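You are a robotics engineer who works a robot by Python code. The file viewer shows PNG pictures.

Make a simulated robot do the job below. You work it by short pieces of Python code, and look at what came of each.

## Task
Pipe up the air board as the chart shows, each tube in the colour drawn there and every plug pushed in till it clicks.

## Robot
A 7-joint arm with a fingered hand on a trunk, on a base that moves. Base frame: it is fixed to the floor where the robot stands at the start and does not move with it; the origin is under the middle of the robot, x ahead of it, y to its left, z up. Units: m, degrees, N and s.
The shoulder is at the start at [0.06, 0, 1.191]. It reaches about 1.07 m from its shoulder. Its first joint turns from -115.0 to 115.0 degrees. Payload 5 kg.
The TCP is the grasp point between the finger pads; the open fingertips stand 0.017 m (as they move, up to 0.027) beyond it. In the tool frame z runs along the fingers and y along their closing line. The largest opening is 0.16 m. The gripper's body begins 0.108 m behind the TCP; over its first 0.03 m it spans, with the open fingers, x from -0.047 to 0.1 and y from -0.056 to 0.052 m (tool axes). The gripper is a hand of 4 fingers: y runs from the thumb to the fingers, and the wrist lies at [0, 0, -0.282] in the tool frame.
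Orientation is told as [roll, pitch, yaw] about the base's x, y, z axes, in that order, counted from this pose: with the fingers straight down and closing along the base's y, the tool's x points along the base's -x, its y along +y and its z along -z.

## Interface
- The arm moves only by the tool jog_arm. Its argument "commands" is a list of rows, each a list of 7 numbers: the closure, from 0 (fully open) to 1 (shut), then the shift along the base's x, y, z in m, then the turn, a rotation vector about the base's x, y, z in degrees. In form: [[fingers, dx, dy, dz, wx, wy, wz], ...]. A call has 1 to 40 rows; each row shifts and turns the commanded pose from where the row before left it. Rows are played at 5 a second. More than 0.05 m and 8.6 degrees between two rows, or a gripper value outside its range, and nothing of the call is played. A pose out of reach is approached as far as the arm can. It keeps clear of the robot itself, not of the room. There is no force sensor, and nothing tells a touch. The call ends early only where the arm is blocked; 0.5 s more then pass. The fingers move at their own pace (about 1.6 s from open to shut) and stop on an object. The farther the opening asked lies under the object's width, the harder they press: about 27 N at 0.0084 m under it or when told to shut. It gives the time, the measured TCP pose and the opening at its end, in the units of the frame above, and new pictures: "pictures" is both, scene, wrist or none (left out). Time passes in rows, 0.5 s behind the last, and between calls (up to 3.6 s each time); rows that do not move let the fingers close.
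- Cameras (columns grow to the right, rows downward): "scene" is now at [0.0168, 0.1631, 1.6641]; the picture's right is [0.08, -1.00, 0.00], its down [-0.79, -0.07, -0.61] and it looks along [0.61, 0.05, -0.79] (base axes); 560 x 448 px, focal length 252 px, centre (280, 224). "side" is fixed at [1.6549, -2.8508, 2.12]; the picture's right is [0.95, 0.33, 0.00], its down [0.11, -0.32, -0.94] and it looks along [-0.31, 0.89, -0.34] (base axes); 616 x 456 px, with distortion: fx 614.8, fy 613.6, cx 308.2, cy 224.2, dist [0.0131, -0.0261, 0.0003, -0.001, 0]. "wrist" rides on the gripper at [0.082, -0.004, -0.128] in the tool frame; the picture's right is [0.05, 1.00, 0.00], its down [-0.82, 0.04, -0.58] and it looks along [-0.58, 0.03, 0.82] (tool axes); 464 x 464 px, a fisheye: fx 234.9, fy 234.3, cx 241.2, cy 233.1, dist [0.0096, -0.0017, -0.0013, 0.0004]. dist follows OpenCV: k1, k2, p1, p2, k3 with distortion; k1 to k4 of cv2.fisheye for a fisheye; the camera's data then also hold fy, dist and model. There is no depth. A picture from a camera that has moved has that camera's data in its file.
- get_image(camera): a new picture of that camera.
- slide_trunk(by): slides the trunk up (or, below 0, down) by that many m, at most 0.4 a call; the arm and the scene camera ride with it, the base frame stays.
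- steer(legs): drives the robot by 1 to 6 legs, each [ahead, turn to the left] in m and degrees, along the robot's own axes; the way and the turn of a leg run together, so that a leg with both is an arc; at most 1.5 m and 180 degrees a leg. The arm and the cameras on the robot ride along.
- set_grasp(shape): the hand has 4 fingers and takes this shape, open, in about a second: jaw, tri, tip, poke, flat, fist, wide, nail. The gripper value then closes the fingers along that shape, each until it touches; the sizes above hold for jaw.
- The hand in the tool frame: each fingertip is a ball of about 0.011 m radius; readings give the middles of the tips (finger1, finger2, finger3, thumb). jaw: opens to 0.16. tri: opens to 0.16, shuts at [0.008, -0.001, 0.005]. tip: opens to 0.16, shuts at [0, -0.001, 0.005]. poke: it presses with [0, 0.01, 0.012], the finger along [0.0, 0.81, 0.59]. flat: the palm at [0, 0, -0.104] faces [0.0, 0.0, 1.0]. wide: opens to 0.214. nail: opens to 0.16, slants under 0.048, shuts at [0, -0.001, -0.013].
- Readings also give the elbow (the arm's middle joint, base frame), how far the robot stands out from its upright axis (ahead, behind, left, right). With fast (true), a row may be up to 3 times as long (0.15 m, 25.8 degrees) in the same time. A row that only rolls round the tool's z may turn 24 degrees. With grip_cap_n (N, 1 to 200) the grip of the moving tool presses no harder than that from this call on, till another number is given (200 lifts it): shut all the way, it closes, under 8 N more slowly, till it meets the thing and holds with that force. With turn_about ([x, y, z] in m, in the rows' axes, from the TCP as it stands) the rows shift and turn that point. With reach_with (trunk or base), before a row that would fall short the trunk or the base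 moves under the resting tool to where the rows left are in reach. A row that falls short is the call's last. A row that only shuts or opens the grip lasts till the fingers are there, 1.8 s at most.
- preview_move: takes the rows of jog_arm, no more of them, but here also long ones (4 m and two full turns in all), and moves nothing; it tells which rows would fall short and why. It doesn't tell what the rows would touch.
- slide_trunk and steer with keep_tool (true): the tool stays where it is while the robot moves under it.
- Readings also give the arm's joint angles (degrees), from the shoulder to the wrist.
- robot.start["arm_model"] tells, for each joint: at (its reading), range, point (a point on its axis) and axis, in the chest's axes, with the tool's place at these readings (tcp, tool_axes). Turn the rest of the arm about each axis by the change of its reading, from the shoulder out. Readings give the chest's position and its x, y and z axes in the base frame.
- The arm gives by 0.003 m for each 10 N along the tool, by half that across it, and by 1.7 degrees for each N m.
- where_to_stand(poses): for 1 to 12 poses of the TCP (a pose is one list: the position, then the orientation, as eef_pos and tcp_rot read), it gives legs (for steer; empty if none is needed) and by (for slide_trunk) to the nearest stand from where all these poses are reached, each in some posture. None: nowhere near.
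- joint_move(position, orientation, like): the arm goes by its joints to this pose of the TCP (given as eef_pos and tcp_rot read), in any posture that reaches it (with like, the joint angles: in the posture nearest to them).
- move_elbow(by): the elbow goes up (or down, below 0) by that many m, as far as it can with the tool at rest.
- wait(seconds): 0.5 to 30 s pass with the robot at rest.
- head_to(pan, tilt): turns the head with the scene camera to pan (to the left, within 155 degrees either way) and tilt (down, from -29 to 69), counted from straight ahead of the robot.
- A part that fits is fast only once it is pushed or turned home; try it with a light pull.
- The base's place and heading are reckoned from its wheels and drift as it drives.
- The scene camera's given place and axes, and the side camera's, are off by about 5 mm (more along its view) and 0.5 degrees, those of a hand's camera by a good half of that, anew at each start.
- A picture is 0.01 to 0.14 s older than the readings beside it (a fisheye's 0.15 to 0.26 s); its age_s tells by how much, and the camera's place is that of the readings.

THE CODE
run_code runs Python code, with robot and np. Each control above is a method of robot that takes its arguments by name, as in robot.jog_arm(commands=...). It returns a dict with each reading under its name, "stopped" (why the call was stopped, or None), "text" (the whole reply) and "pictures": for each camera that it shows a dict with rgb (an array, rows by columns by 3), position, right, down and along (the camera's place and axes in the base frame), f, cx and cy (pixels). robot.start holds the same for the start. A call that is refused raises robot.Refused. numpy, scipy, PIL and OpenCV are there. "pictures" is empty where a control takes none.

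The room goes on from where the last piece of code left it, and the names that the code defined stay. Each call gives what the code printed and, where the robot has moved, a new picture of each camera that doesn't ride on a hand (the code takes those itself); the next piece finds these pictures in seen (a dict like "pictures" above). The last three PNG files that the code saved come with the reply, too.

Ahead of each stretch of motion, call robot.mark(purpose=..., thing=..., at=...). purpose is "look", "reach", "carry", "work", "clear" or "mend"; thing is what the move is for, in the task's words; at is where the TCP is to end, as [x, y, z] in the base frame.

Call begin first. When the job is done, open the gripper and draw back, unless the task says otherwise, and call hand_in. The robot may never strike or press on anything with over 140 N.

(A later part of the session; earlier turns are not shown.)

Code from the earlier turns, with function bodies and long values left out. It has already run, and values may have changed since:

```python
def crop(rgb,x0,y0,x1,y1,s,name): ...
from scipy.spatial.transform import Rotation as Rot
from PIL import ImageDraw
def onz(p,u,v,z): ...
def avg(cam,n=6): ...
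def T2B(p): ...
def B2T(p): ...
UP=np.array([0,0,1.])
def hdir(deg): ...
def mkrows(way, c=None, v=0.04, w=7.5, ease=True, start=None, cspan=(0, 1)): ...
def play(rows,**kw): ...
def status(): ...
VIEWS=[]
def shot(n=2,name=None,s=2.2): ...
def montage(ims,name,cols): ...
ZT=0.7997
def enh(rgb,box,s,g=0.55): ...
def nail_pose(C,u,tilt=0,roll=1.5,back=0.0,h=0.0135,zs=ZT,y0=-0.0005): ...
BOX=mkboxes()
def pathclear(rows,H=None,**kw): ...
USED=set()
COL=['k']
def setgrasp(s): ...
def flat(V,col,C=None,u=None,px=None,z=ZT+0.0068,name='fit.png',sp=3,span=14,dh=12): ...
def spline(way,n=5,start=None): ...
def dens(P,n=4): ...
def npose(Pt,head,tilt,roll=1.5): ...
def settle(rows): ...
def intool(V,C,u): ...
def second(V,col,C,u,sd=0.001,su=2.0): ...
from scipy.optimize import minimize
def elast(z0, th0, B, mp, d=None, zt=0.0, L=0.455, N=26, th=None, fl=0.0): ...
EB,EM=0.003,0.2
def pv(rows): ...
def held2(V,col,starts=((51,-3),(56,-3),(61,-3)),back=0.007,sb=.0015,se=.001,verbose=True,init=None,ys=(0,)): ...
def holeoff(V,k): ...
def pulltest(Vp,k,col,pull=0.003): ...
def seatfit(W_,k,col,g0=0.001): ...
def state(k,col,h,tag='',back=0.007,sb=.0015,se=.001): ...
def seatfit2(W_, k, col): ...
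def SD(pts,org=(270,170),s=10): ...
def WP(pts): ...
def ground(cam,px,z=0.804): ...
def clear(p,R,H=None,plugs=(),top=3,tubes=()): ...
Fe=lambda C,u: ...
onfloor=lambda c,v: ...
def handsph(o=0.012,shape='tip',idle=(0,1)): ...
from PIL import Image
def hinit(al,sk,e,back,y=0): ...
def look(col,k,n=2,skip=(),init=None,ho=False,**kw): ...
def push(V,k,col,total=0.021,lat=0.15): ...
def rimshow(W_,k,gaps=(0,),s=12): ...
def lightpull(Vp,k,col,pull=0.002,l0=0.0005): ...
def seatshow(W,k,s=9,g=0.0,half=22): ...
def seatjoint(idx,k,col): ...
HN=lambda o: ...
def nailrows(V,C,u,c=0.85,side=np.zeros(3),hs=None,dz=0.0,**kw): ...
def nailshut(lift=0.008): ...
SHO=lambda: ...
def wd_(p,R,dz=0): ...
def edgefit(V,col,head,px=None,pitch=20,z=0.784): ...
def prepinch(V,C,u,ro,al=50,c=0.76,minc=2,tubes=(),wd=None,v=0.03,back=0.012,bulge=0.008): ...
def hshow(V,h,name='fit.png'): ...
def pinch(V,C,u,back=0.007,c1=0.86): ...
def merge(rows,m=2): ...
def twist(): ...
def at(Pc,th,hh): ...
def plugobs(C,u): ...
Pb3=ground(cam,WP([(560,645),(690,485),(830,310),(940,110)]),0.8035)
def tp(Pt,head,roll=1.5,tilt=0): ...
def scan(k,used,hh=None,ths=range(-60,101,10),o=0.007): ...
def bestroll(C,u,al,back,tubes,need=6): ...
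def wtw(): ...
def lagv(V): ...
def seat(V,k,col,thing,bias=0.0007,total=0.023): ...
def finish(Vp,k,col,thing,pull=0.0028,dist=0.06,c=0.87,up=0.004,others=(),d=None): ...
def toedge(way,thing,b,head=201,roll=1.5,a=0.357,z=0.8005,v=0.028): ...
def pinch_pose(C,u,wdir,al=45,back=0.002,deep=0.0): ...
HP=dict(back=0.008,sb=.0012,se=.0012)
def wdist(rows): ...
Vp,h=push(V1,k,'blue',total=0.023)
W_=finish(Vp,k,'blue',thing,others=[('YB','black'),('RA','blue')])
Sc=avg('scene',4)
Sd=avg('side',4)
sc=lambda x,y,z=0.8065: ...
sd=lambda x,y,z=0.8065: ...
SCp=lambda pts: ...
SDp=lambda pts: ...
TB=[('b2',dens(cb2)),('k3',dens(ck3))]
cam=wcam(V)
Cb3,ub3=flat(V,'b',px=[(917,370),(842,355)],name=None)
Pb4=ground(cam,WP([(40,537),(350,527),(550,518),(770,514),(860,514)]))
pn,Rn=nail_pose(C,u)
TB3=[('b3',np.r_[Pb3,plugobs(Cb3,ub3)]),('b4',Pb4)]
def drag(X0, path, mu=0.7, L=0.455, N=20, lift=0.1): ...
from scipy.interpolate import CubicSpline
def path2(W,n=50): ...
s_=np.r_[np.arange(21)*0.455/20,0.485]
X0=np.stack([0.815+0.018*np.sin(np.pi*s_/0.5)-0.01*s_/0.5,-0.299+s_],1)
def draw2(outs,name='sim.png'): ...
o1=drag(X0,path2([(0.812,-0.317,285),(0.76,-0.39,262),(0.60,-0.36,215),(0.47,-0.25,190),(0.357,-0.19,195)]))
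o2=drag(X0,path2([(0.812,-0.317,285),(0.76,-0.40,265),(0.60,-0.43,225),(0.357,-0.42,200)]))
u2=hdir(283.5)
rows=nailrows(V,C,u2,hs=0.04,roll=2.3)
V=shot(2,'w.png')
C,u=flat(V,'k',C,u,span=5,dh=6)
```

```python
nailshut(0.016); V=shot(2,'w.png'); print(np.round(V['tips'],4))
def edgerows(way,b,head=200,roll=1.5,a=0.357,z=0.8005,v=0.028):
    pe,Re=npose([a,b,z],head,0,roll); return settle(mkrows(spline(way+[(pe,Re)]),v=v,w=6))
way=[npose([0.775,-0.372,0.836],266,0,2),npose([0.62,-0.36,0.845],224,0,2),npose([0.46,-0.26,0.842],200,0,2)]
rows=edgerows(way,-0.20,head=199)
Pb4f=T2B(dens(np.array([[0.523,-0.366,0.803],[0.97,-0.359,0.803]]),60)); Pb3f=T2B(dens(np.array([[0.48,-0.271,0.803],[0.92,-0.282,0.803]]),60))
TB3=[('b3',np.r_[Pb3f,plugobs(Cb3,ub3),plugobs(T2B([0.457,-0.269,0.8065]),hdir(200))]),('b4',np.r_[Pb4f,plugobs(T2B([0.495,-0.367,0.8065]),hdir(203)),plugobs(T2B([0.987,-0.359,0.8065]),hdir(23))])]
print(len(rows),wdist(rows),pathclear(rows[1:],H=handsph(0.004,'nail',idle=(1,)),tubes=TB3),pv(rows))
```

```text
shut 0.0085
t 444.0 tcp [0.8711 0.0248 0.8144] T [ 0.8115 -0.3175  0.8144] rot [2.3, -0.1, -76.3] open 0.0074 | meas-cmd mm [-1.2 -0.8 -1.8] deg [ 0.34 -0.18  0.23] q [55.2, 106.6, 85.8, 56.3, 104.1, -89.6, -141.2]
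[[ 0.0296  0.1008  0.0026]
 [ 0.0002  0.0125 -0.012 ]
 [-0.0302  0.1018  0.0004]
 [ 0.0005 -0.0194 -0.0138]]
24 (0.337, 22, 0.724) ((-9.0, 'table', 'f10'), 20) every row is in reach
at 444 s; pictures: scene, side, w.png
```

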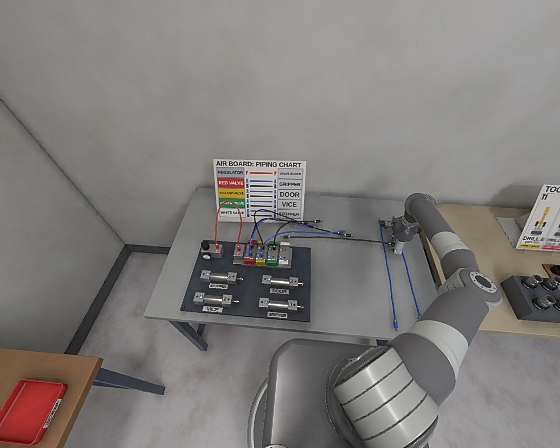

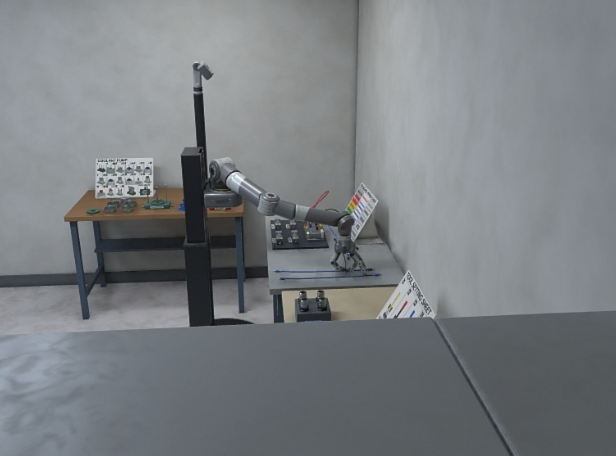

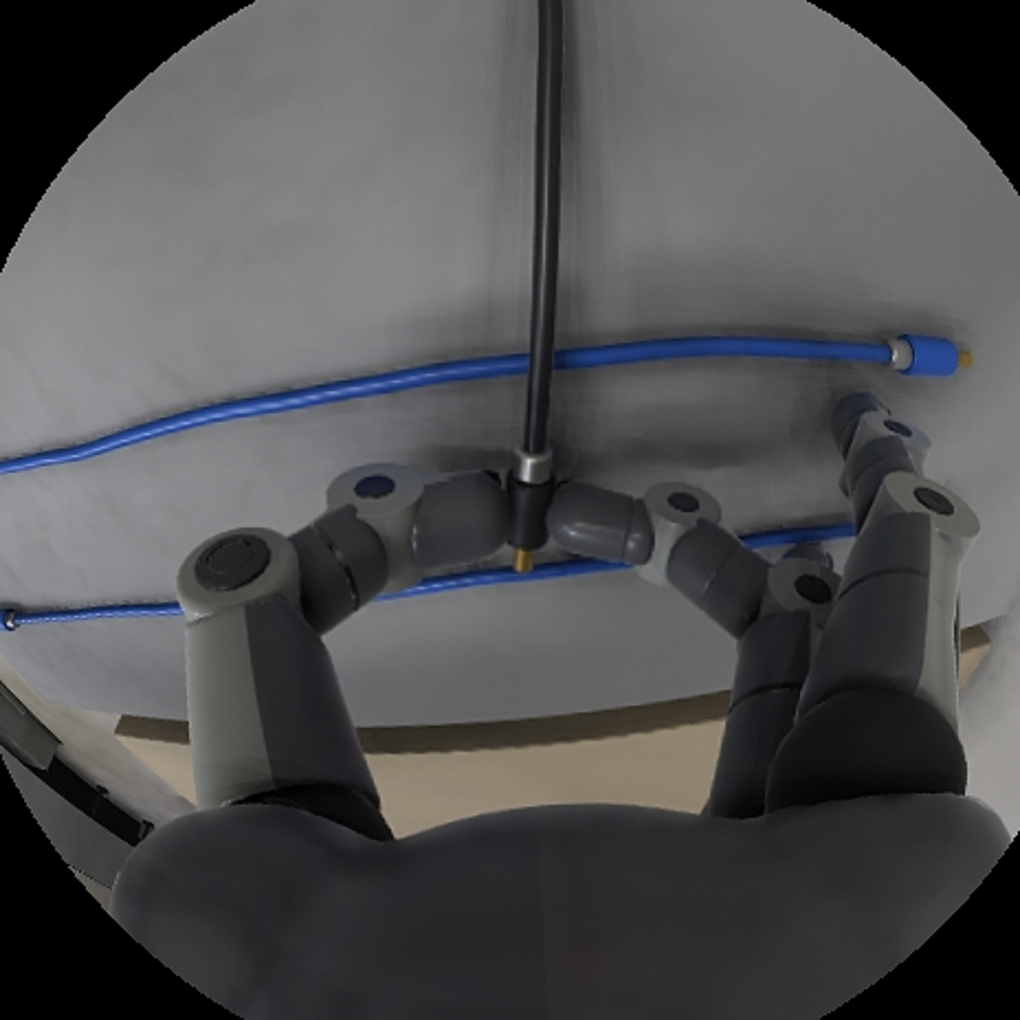

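```python
way=[npose([0.803,-0.332,0.834],281,0,2.3),npose([0.755,-0.378,0.843],260,0,2),npose([0.62,-0.36,0.846],224,0,2),npose([0.47,-0.265,0.843],201,0,2),npose([0.375,-0.208,0.823],198,0,2)]
rows=edgerows(way,-0.20,head=198)
print(len(rows),wdist(rows),pathclear(rows,H=handsph(0.004,'nail',idle=(1,)),tubes=TB3),pathclear(rows[:-4],H=handsph(0.004,'nail',idle=(1,)),tubes=TB3),pv(rows))
```

```text
25 (0.336, 22, 0.721) ((8.8, 'table', 'f10'), 22) ((10.5, 'b4', 'f30'), 0) every row is in reach
at 444 s; pictures: scene, side
```

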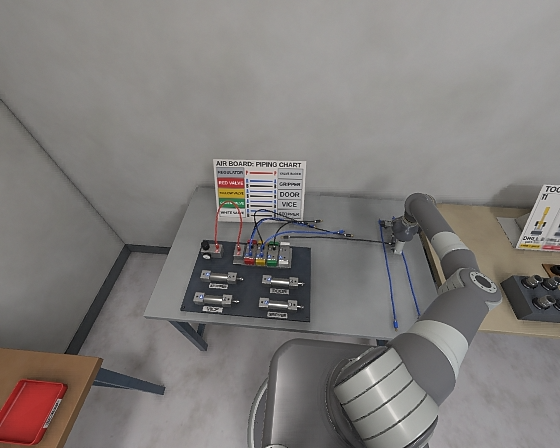

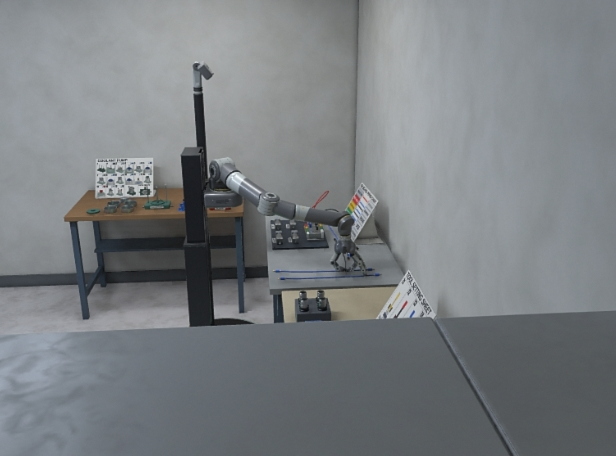

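```python
pe,Re=npose([0.357,-0.20,0.8005],198,0,1.5)
robot.mark(purpose='carry',thing='black tube plug to the table edge for a new grip',at=[float(x) for x in pe])
play(rows); status(); V=shot(2,'w.png')
Sc=avg('scene',2); Sd=avg('side',2); montage([crop(Sc['rgb'],260,190,460,350,4),crop(Sd['rgb'],250,190,410,318,5)],'sc.png',2)
```

```text
t 449.5 tcp [ 0.407  -0.0457  0.8013] T [ 0.3568 -0.2011  0.8013] rot [1.9, 0.3, -162.0] open 0.0057 | meas-cmd mm [-0.  -0.3  0.8] deg [-0.29 -0.41 -0.  ] q [97.2, 79.0, 39.4, 140.8, 68.0, -61.5, -15.7]
Traceback (most recent call last):
  File "code259", line 4, in <module>
    Sc=avg('scene',2); Sd=avg('side',2); montage([crop(Sc['rgb'],260,190,460,350,4),crop(Sd['rgb'],250,190,410,318,5)],'sc.png',2)
                                                  ~~~~^^^^^^^^^^^^^^^^^^^^^^^^^^^^^
TypeError: crop() missing 1 required positional argument: 'name'
at 450 s; pictures: scene, side, w.png
```

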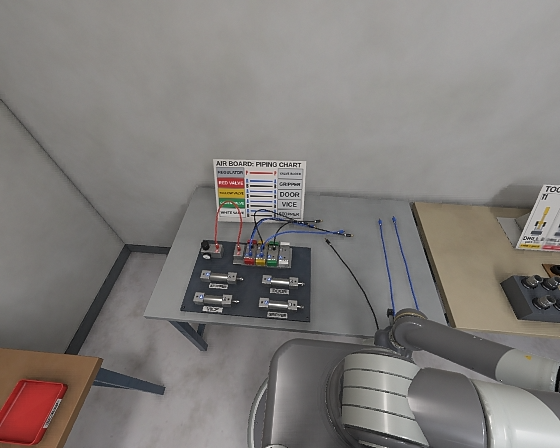

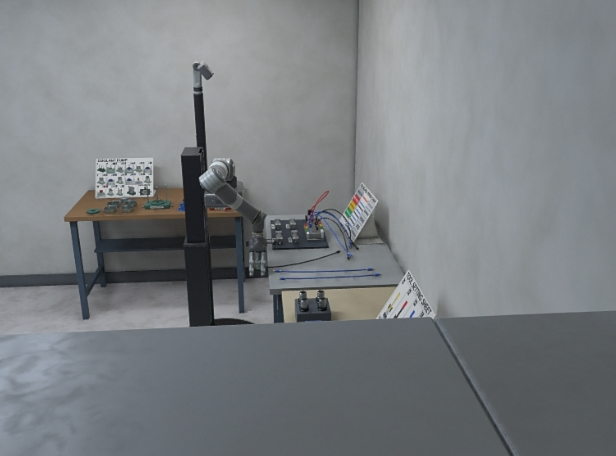

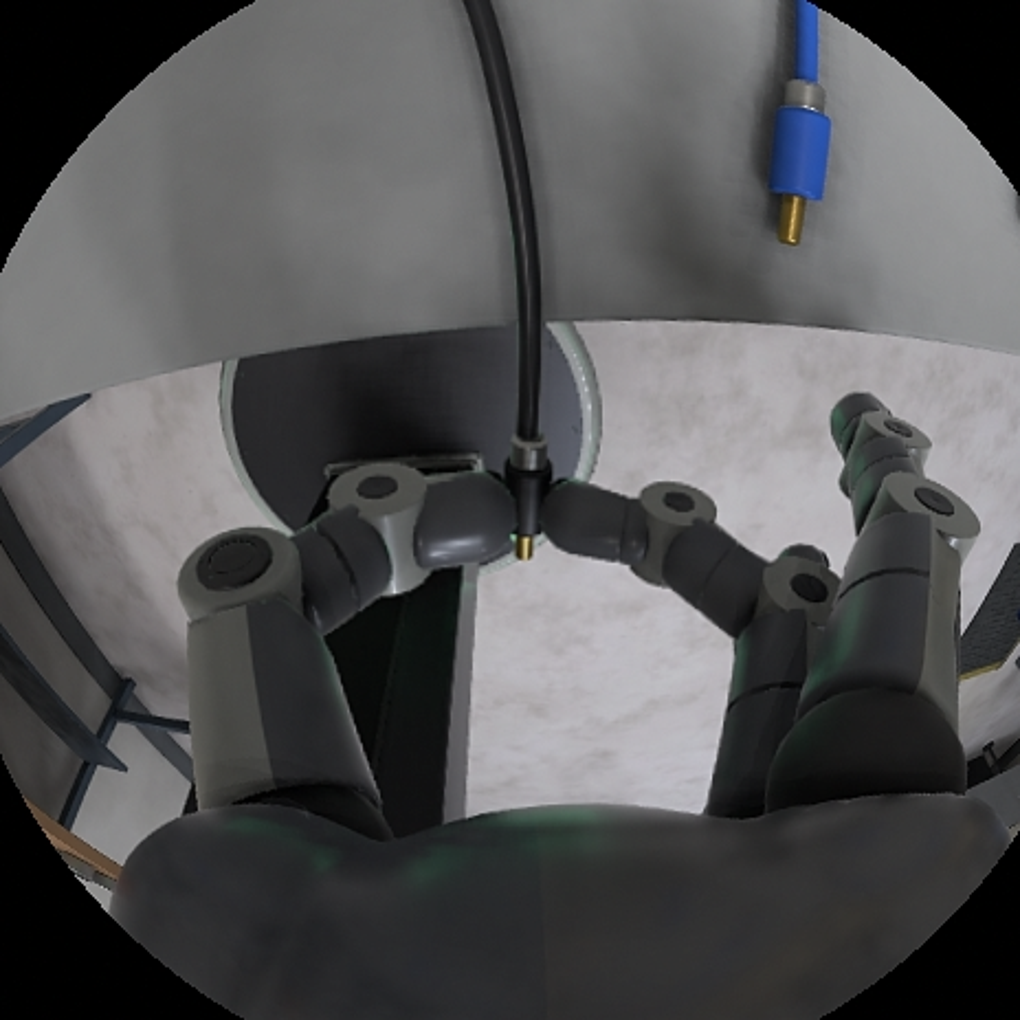

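```python
robot.mark(purpose='reach',thing='black tube plug',at=[float(x) for x in pe])
setgrasp('tip'); V=shot(3,'w.png'); status()
```

```text
t 450.4 tcp [ 0.407  -0.0458  0.8015] T [ 0.3567 -0.2012  0.8015] rot [1.9, 0.2, -161.9] open 0.1593 | meas-cmd mm [-0.  -0.4  1. ] deg [-0.32 -0.31  0.1 ] q [97.1, 79.0, 39.4, 140.8, 68.2, -61.5, -15.7]
at 451 s; pictures: scene, side, w.png
```

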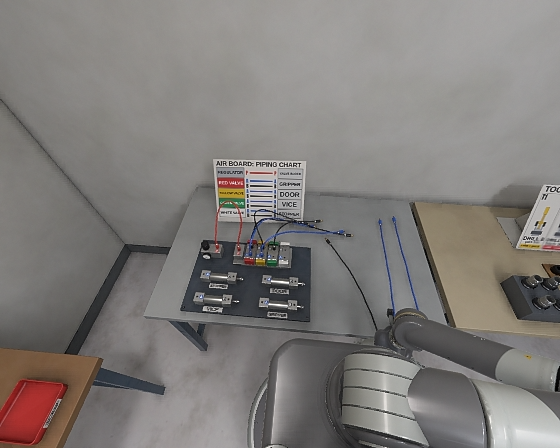

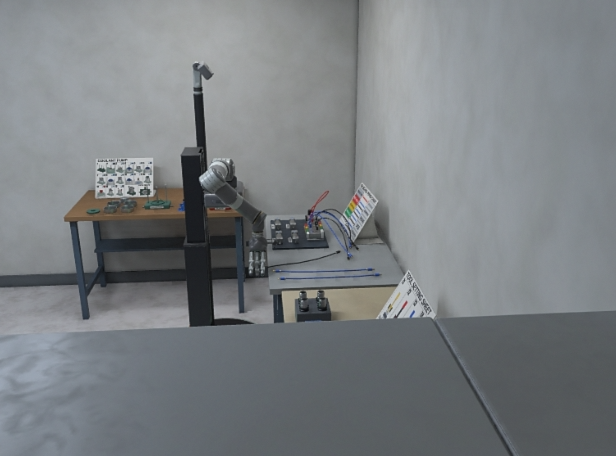

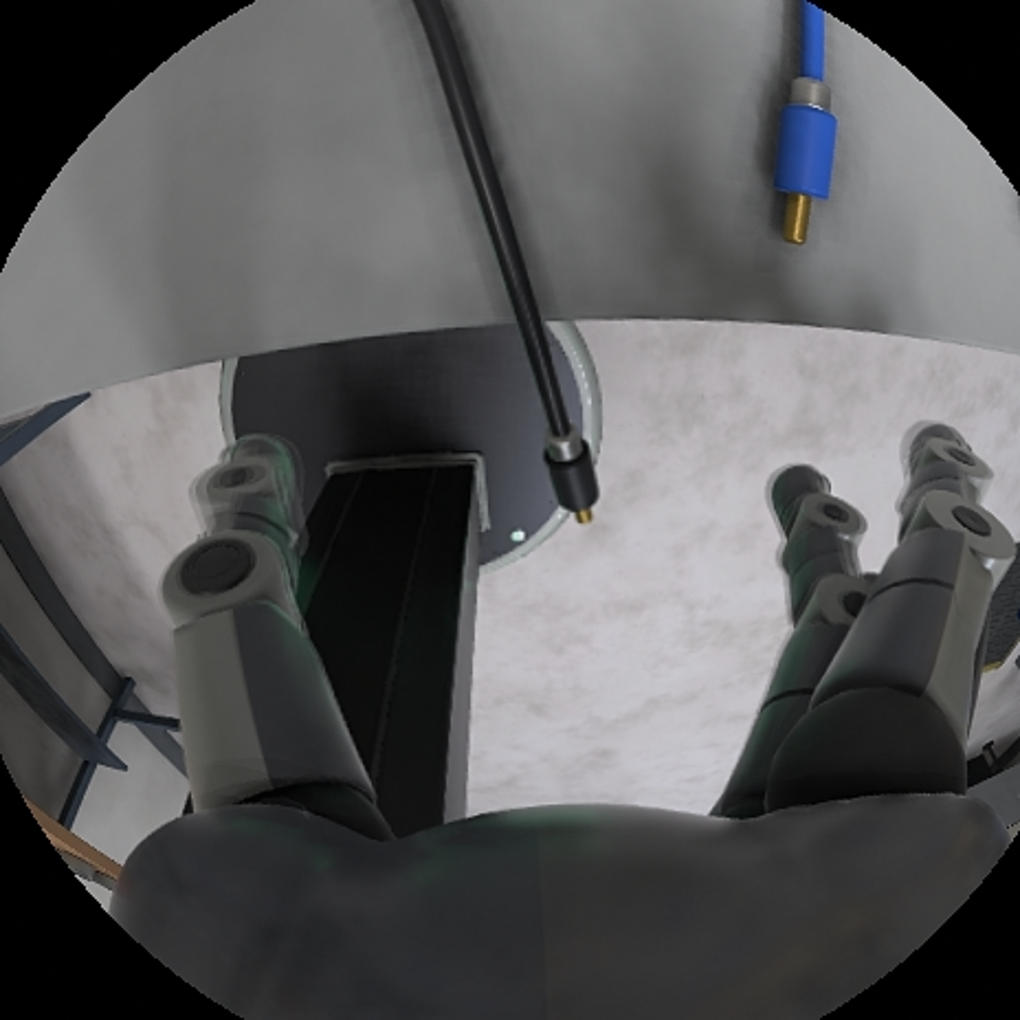

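```python
V=shot(3,'w.png')
C,u=edgefit(V,'k',217,px=(573,480),pitch=16,z=0.79)
Cn3,un3=flat(V,'b',px=[(795,243),(812,80)],name=None); COL[0]='k'
TB3=[('b3',np.r_[Pb3f,plugobs(Cb3,ub3),plugobs(Cn3,un3)]),('b4',np.r_[Pb4f,plugobs(T2B([0.495,-0.367,0.8065]),hdir(203)),plugobs(T2B([0.987,-0.359,0.8065]),hdir(23))])]
ro=bestroll(C,u,49,0.007,TB3)
```

```text
air: T [ 0.3576 -0.2133  0.7917] head 216.7 pitch 13.9 score 67 rms 0.58 n 99 [0.8 0.5 1.4 0.3 0.8]
air2: T [ 0.3579 -0.2132  0.7921] head 216.3 pitch 15.8 cost 2047 n 1102 dist 0.1602
flat: T [ 0.4564 -0.2691  0.8069] head 197.0 pitch -3.0 score 44 rms 0.45 n 75
roll 22 [(6.3, 'table', 'f10'), (19.0, 'b3', 'f1k1'), (69.9, 'b4', 'f10')]
at 451 s; pictures: w.png, fit.png
```

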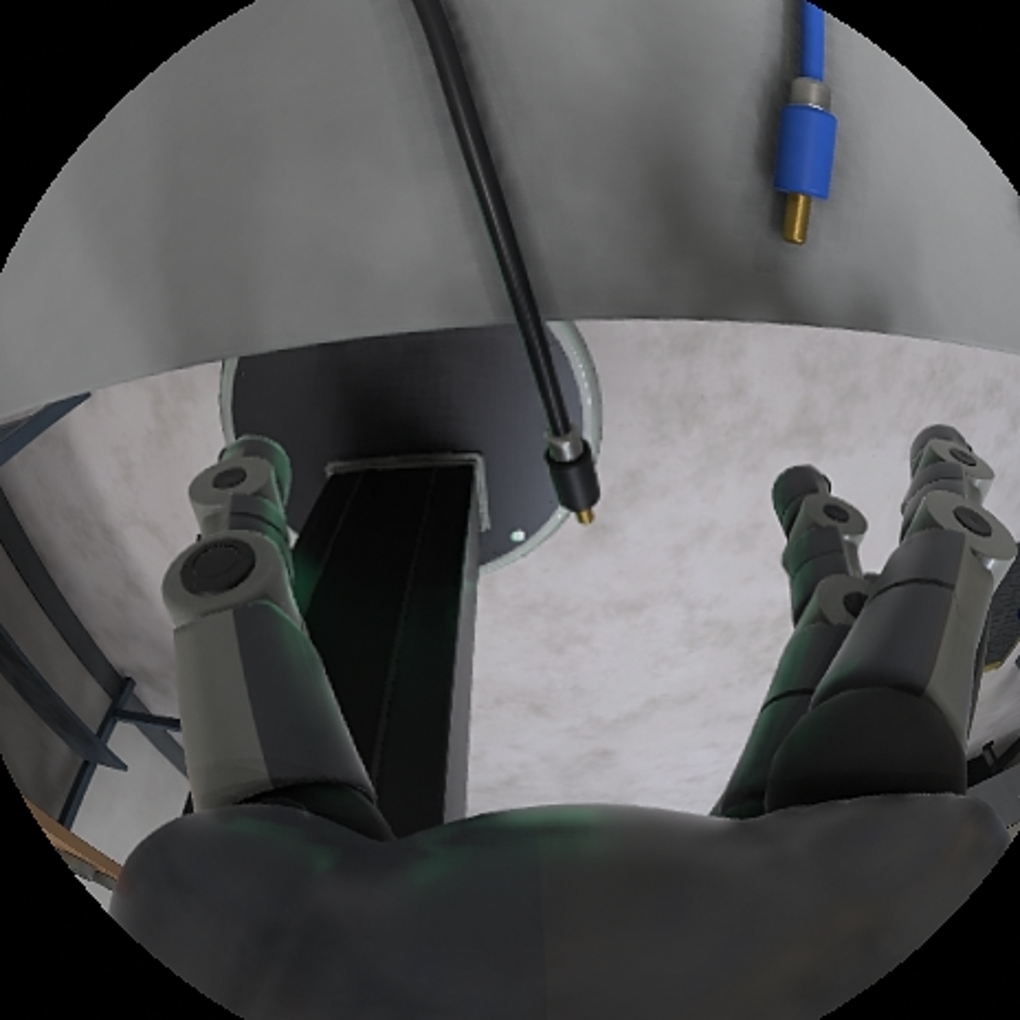

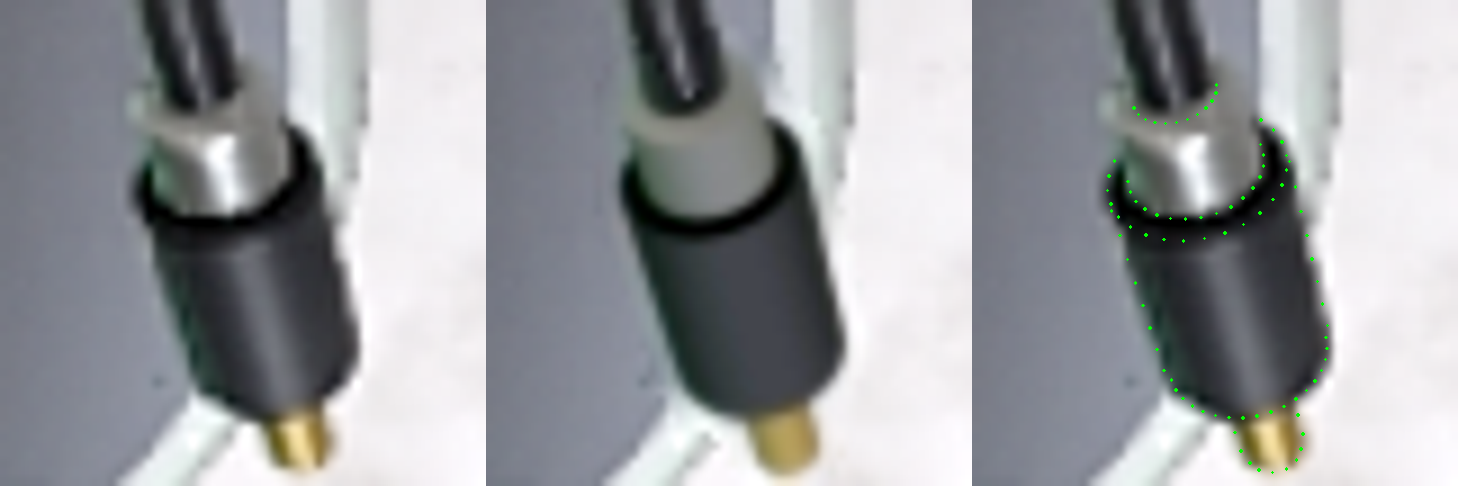

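```python
for al in (45,47,49):
    ro=bestroll(C,u,al,0.007,TB3,need=4)
    wd=Rot.from_rotvec(u*np.radians(ro)).apply(UP); p,R=pinch_pose(C,u,wd,al,0.007); print(al,ro,wd_(p,R))
for al,sk in ((52,-3),(55,-3),(52,0),(55,2),(49,0)):
    print(al,sk); scan('WB',USED,hinit(al,sk,0,7.5),ths=range(0,41,5))
```

```text
roll 22 [(4.6, 'table', 'f10'), (17.6, 'b3', 'f1k1'), (68.2, 'b4', 'f10')]
45 22 0.424
roll 22 [(5.4, 'table', 'f10'), (18.3, 'b3', 'f1k1'), (69.0, 'b4', 'f10')]
47 22 0.414
roll 22 [(6.3, 'table', 'f10'), (19.0, 'b3', 'f1k1'), (69.9, 'b4', 'f10')]
49 22 0.405
52 -3
WB 0:6 plug GB/th0 | 5:9 plug GB/th0 | 10:10 plug GB/th0 | 15:12 plug GB/th0 | 20:14 plug GB/th0 | 25:15 plug GB/th0 | 30:20 fcaps/thk1 | 35:20 fcaps/thk1 | 40:19 fcaps/thk1
55 -3
WB 0:6 plug GB/th0 | 5:9 plug GB/th0 | 10:10 plug GB/th0 | 15:12 plug GB/th0 | 20:14 plug GB/th0 | 25:15 plug GB/th0 | 30:19 fcaps/thk1 | 35:18 fcaps/thk1 | 40:18 fcaps/thk1
52 0
WB 0:6 plug GB/th0 | 5:8 plug GB/th0 | 10:10 plug GB/th0 | 15:12 plug GB/th0 | 20:13 plug GB/th0 | 25:14 plug GB/th0 | 30:0 rcaps/f20 | 35:-0 rcaps/f20 | 40:-1 rcaps/f20
55 2
WB 0:6 plug GB/th0 | 5:8 plug GB/th0 | 10:10 plug GB/th0 | 15:12 plug GB/th0 | 20:13 plug GB/th0 | 25:14 plug GB/th0 | 30:15 plug GB/th0 | 35:-0 rcaps/f20 | 40:-1 rcaps/f20
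49 0
WB 0:6 plug GB/th0 | 5:8 plug GB/th0 | 10:10 plug GB/th0 | 15:12 plug GB/th0 | 20:13 plug GB/th0 | 25:14 plug GB/th0 | 30:23 fcaps/thk1 | 35:-0 rcaps/f20 | 40:-1 rcaps/f20
at 451 s; pictures: none, as the robot has not moved
```

```python
V1=prepinch(V,C,u,22,al=49,tubes=TB3,back=0.007,minc=0.5)
if V1 is not None: C1,u1=second(V1,'k',C,u)
```

```text
at pinch [(6.3, 'table', 'f10'), (19.0, 'b3', 'f1k1'), (69.9, 'b4', 'f10')]
rows 8 clear ((5.0, 'table', 'f10'), 6) every row is in reach
t 453.2 tcp [ 0.4183 -0.05    0.7972] T [ 0.3655 -0.2095  0.7972] rot [22.7, -22.6, -158.8] open 0.051 | meas-cmd mm [-0.3 -0.3 -0.9] deg [-0.11 -0.1   0.29] q [61.6, 80.2, 36.0, 129.1, 98.8, -85.4, -0.3]
in tool: alpha 48.8 skew -0.2 | e 1.0 back 6.1 y 1.5
air: T [ 0.3568 -0.2121  0.7929] head 216.4 pitch 15.6 score 55 rms 0.51 n 86 [0.2 0.2 0.2 0.4 0.4]
air2: T [ 0.3578 -0.2118  0.7934] head 217.5 pitch 16.6 cost 920 n 654 dist 0.1615
in tool: alpha 47.7 skew 0.6 | e -0.8 back 5.5 y 0.6
air2: T [ 0.3572 -0.212   0.7931] head 217.1 pitch 16.2 cost 920 n 653 dist 0.1622
in tool: alpha 48.1 skew 0.4 | e -0.6 back 6.2 y 0.6
at 453 s; pictures: scene, side, w.png, fit.png
```

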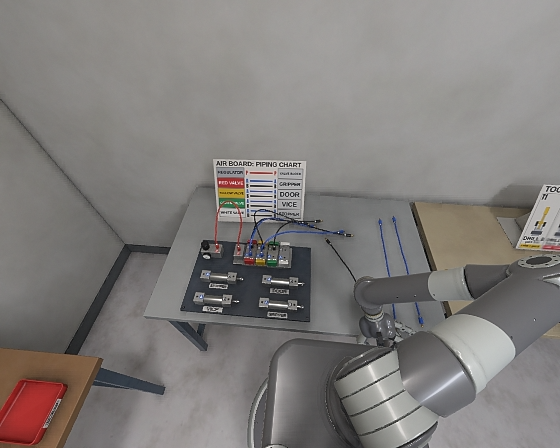

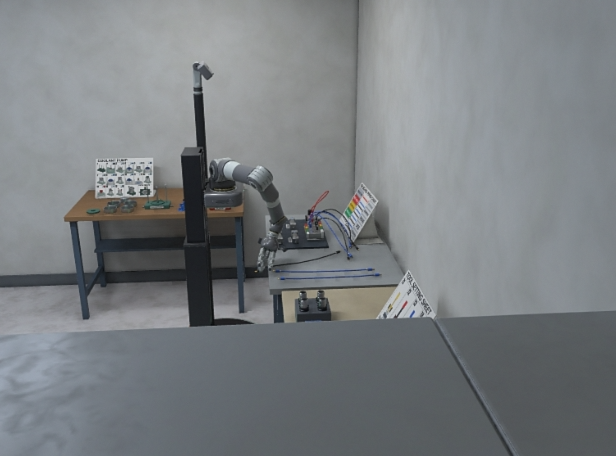

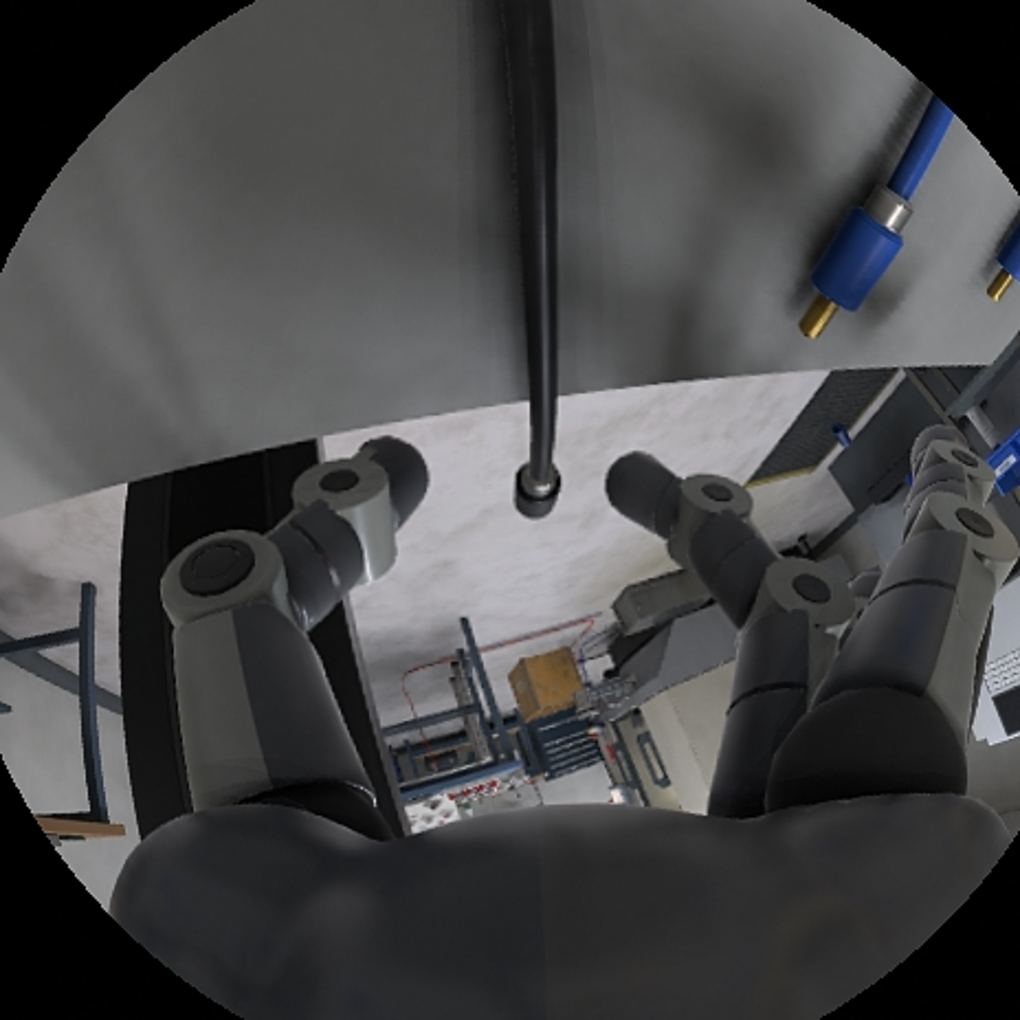

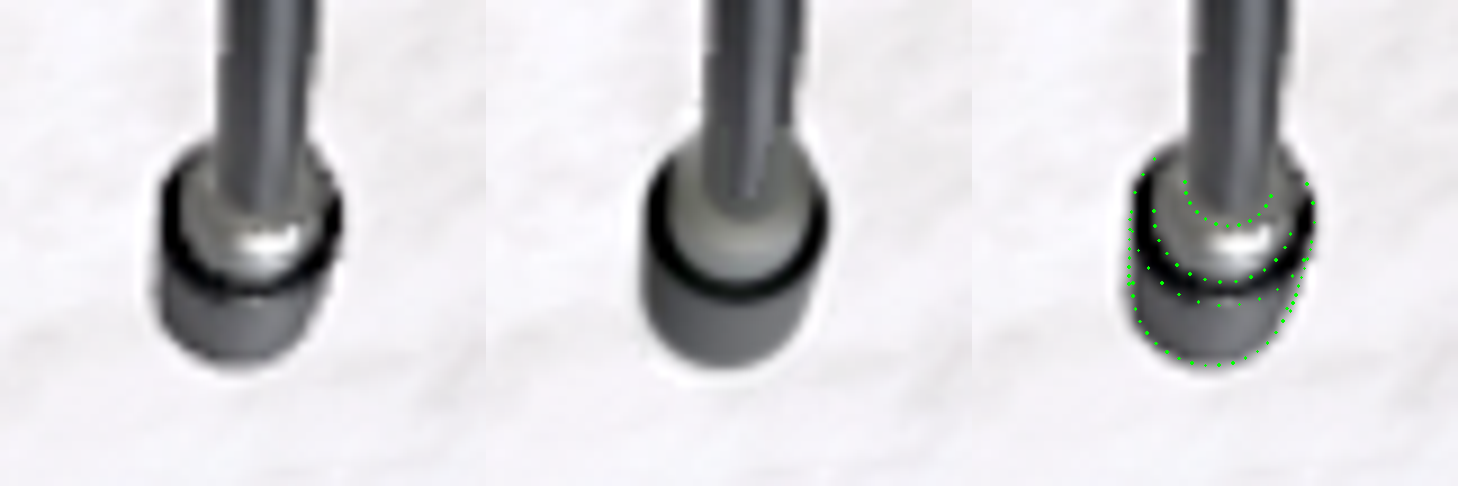

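```python
pinch(V1,C1,u1,back=0.007)
HP.update(back=0.008,sb=.0012,se=.0012)
V=shot(3,'w.png'); h=held2(V,'k',init=hinit(49,-2,0,8,-1),**HP); hshow(V,h) if 'hshow' in globals() else None; print(np.round(V['tips'],4))
```

```text
t 455.5 tcp [ 0.4182 -0.0493  0.7982] T [ 0.3657 -0.2088  0.7982] rot [22.7, -22.6, -158.8] open 0.0116 | meas-cmd mm [-1.1  0.3 -0.9] deg [-0.11 -0.1   0.29] q [61.6, 80.0, 36.1, 129.2, 98.9, -85.4, -0.4]
pad distance 30.4
   alpha 50.1 skew -2.5 e 0.5 back 7.9 y -2.7 tip [-24.3  -4.6  24.9] cost 534 422
[[ 0.0297  0.1058 -0.0004]
 [-0.0001  0.0118  0.0049]
 [-0.03    0.1091 -0.0019]
 [ 0.0003 -0.0185  0.0023]]
at 455 s; pictures: scene, side, w.png, fit.png
```

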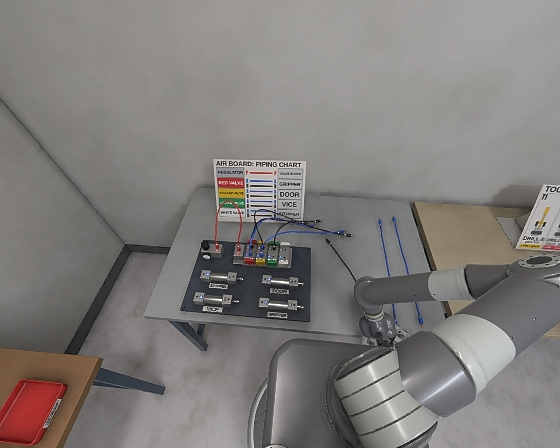

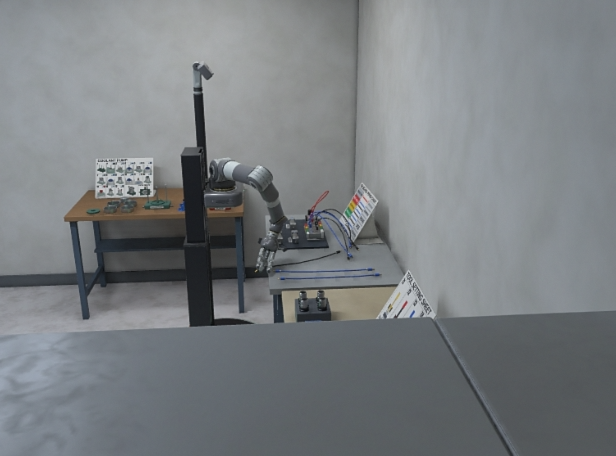

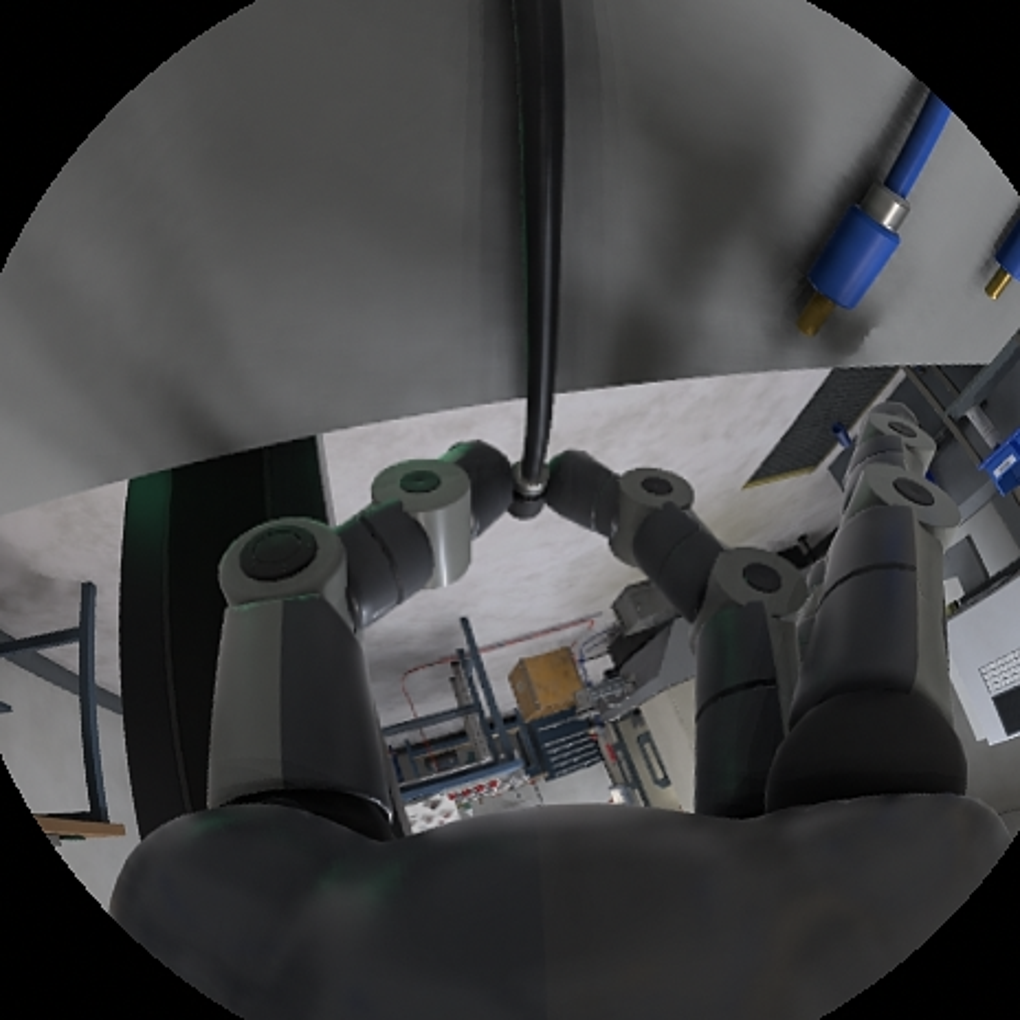

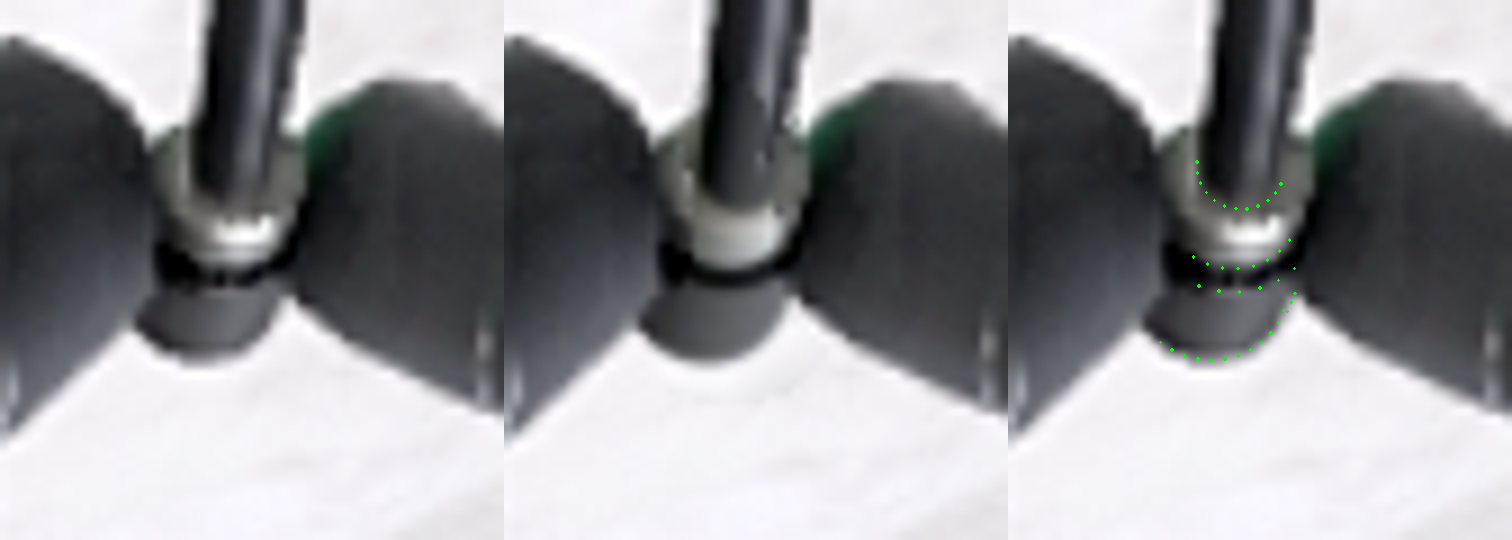

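```python
th_=None
for d in (0.44,0.42,0.40,0.38,0.36,0.34,0.32,0.30,0.28,0.25,0.22,0.19,0.16):
    e=elast(0.086,np.pi/2,EB,EM,d=d,th=th_); th_=e['th']; print(d,'pitch %.0f H %.3f N %.3f H/N %.2f top %.3f'%(e['pitch'],e['H'],e['N'],e['H']/max(e['N'],1e-6),e['z'].max()+0.8))
Sc=avg('scene',4); Sd=avg('side',4)
crop(Sc['rgb'],230,190,400,300,8,'sc.png'); crop(Sd['rgb'],290,190,380,280,11,'sd.png')
```

```text
0.44 pitch 10 H -0.165 N 0.214 H/N -0.77 top 0.941
0.42 pitch 11 H 0.109 N 0.305 H/N 0.36 top 0.957
0.4 pitch 23 H 0.189 N 0.349 H/N 0.54 top 0.973
0.38 pitch 36 H 0.196 N 0.368 H/N 0.53 top 0.986
0.36 pitch 46 H 0.192 N 0.381 H/N 0.50 top 0.995
0.34 pitch 56 H 0.187 N 0.393 H/N 0.48 top 1.003
0.32 pitch 64 H 0.181 N 0.404 H/N 0.45 top 1.010
0.3 pitch 72 H 0.174 N 0.416 H/N 0.42 top 1.015
0.28 pitch 80 H 0.165 N 0.428 H/N 0.39 top 1.019
0.25 pitch 92 H 0.151 N 0.447 H/N 0.34 top 1.024
0.22 pitch 104 H 0.131 N 0.468 H/N 0.28 top 1.026
0.19 pitch 117 H 0.105 N 0.490 H/N 0.21 top 1.024
0.16 pitch 131 H 0.070 N 0.511 H/N 0.14 top 1.018
at 455 s; pictures: sc.png, sd.png
```

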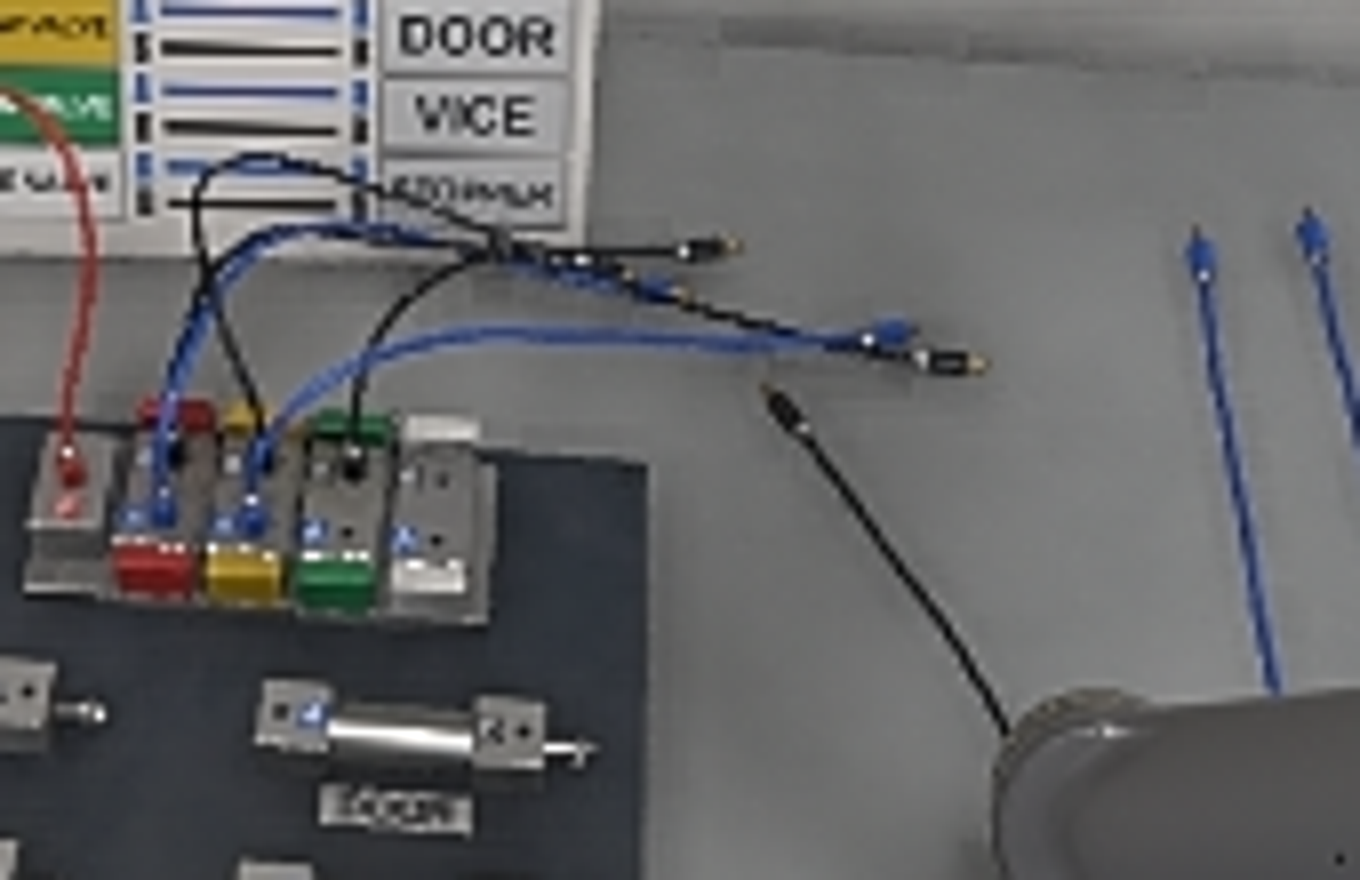

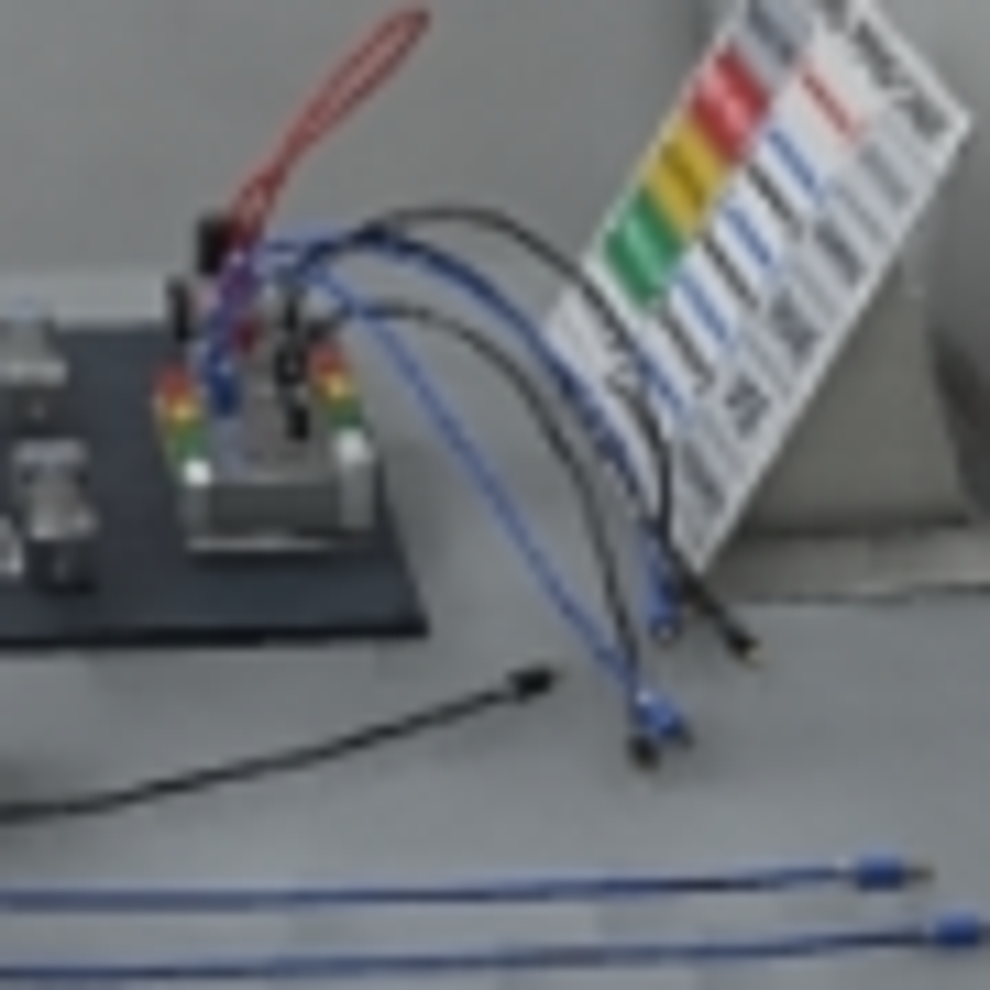

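```python
NS=20; DS=0.455/NS
def rodstep(T,Xp,o,t0,mu=0.6,B=None,fix=None,floor=None,it=300,eps=.0003):
    # T: (NS,3) tangents; nodes: NS tube nodes + plug middle + pin tip. table coords
    B=B or EB; seg=np.r_[np.full(NS,DS),0.0185,0.0245]; wt=np.r_[np.full(NS,DS),EM,0]; rad=np.r_[np.full(NS,.003),.0068,.002]; K=3000.
    fl=(floor or (lambda X:np.full(len(X),ZT)))(Xp)+rad
    def nodes(T): return o+np.cumsum(np.r_[T,T[-1:],T[-1:]]*seg[:,None],0)
    Nn=2*K*np.maximum(fl-Xp[:,2],0)
    for rep in range(3):
        def f(x):
            Y=x.reshape(-1,3); ln=np.linalg.norm(Y,axis=1)[:,None]; T=Y/ln; X=nodes(T); dT=np.diff(np.r_[[t0],T],axis=0); kw=np.r_[2,np.ones(NS-1)][:,None]*B/DS
            pen=np.maximum(fl-X[:,2],0); e=(X-Xp)[:,:2]; n=np.sqrt((e*e).sum(1)+eps**2)
            E=.5*(kw*dT*dT).sum()+(wt*X[:,2]).sum()+K*(pen*pen).sum()+mu*(Nn*n).sum()+.01*((ln-1)**2).sum()
            gX=np.zeros_like(X); gX[:,2]=wt-2*K*pen; gX[:,:2]=(mu*Nn/n)[:,None]*e
            if fix is not None: E+=K*((X[-1]-fix)**2).sum(); gX[-1]+=2*K*(X[-1]-fix)
            G=np.cumsum(gX[::-1],0)[::-1]*seg[:,None]; g=G[:NS].copy(); g[-1]+=G[NS]+G[NS+1]; m=kw*dT; g+=m; g[:-1]-=m[1:]
            g=(g-T*(g*T).sum(1)[:,None])/ln+.02*(ln-1)*T; return E*100,g.ravel()*100
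        Y=minimize(f,T.ravel(),jac=True,method='L-BFGS-B',options=dict(maxiter=it,ftol=1e-13,gtol=1e-6,maxcor=30)).x.reshape(-1,3); T=Y/np.linalg.norm(Y,axis=1)[:,None]; X=nodes(T)
        Nn=0.3*Nn+0.7*2*K*np.maximum(fl-X[:,2],0) if rep else 2*K*np.maximum(fl-X[:,2],0)
    return T,X
def rodinfo(T,X,o): return 'tip %s span %.3f pitch %.0f head %.0f top %s'%(np.round(X[-1],3),np.linalg.norm((X[-1]-o)[:2]),-np.degrees(np.arcsin(T[-1,2])),(np.degrees(np.arctan2(T[-1,1],T[-1,0]))+23)%360,np.round(X[X[:,2].argmax()],3))
import time
o=np.array([0.71,0.17,0.886]); th_=None
for d in (0.42,0.40,0.38,0.36,0.33,0.30,0.27):
    e=elast(0.086,np.pi/2,EB,EM,d=d,N=NS,th=th_); th_=e['th']; T=np.stack([0.05*np.sin(th_),-np.cos(th_),np.sin(th_)],1); T/=np.linalg.norm(T,axis=1)[:,None]
    X=o+np.cumsum(np.r_[T,T[-1:],T[-1:]]*np.r_[np.full(NS,DS),0.0185,0.0245][:,None],0); t1=time.time()
    T,X=rodstep(T,X,o,UP,mu=0,fix=np.array([0.71,0.17-d,ZT+.002]),it=1500); print(d,rodinfo(T,X,o),round(time.time()-t1,2))
```

```text
0.42 tip [ 0.71  -0.25   0.802] span 0.420 pitch 11 head 289 top [0.715 0.095 0.956] 0.09
0.4 tip [ 0.71  -0.23   0.802] span 0.400 pitch 11 head 270 top [0.739 0.101 0.956] 0.11
0.38 tip [ 0.71  -0.21   0.802] span 0.380 pitch 11 head 261 top [0.749 0.106 0.957] 0.12
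0.36 tip [ 0.71  -0.19   0.802] span 0.360 pitch 11 head 254 top [0.757 0.112 0.957] 0.12
0.33 tip [ 0.71  -0.16   0.802] span 0.330 pitch 11 head 245 top [0.764 0.12  0.959] 0.13
0.3 tip [ 0.71  -0.13   0.802] span 0.300 pitch 11 head 238 top [0.77  0.128 0.96 ] 0.14
0.27 tip [ 0.71  -0.1    0.802] span 0.270 pitch 11 head 231 top [0.792 0.122 0.961] 0.15
at 455 s; pictures: none, as the robot has not moved
```

```python
Wv=[v for v in VIEWS if 'cam' in v]
print(len(Wv),[np.round(B2T(v['cam']['position']),3).tolist() for v in Wv[-12:]])
montage([enh(W_['rgb'],np.array([310,90,430,210]),6,.7),enh(Vp['rgb'],np.array([344,110,464,230]),6,.7)],'fit.png',2)
crop(Sc['rgb'],285,205,360,245,18,'sc.png')
```

```text
82 [[0.646, 0.218, 1.041], [0.65, 0.211, 1.035], [0.65, 0.211, 1.027], [0.649, 0.211, 1.018], [0.651, 0.212, 1.019], [0.602, 0.199, 1.061], [0.611, 0.271, 1.044], [0.614, 0.275, 1.036], [0.612, 0.281, 1.028], [0.61, 0.28, 1.019], [0.612, 0.28, 1.021], [0.565, 0.273, 1.063]]
at 455 s; pictures: fit.png, sc.png
```

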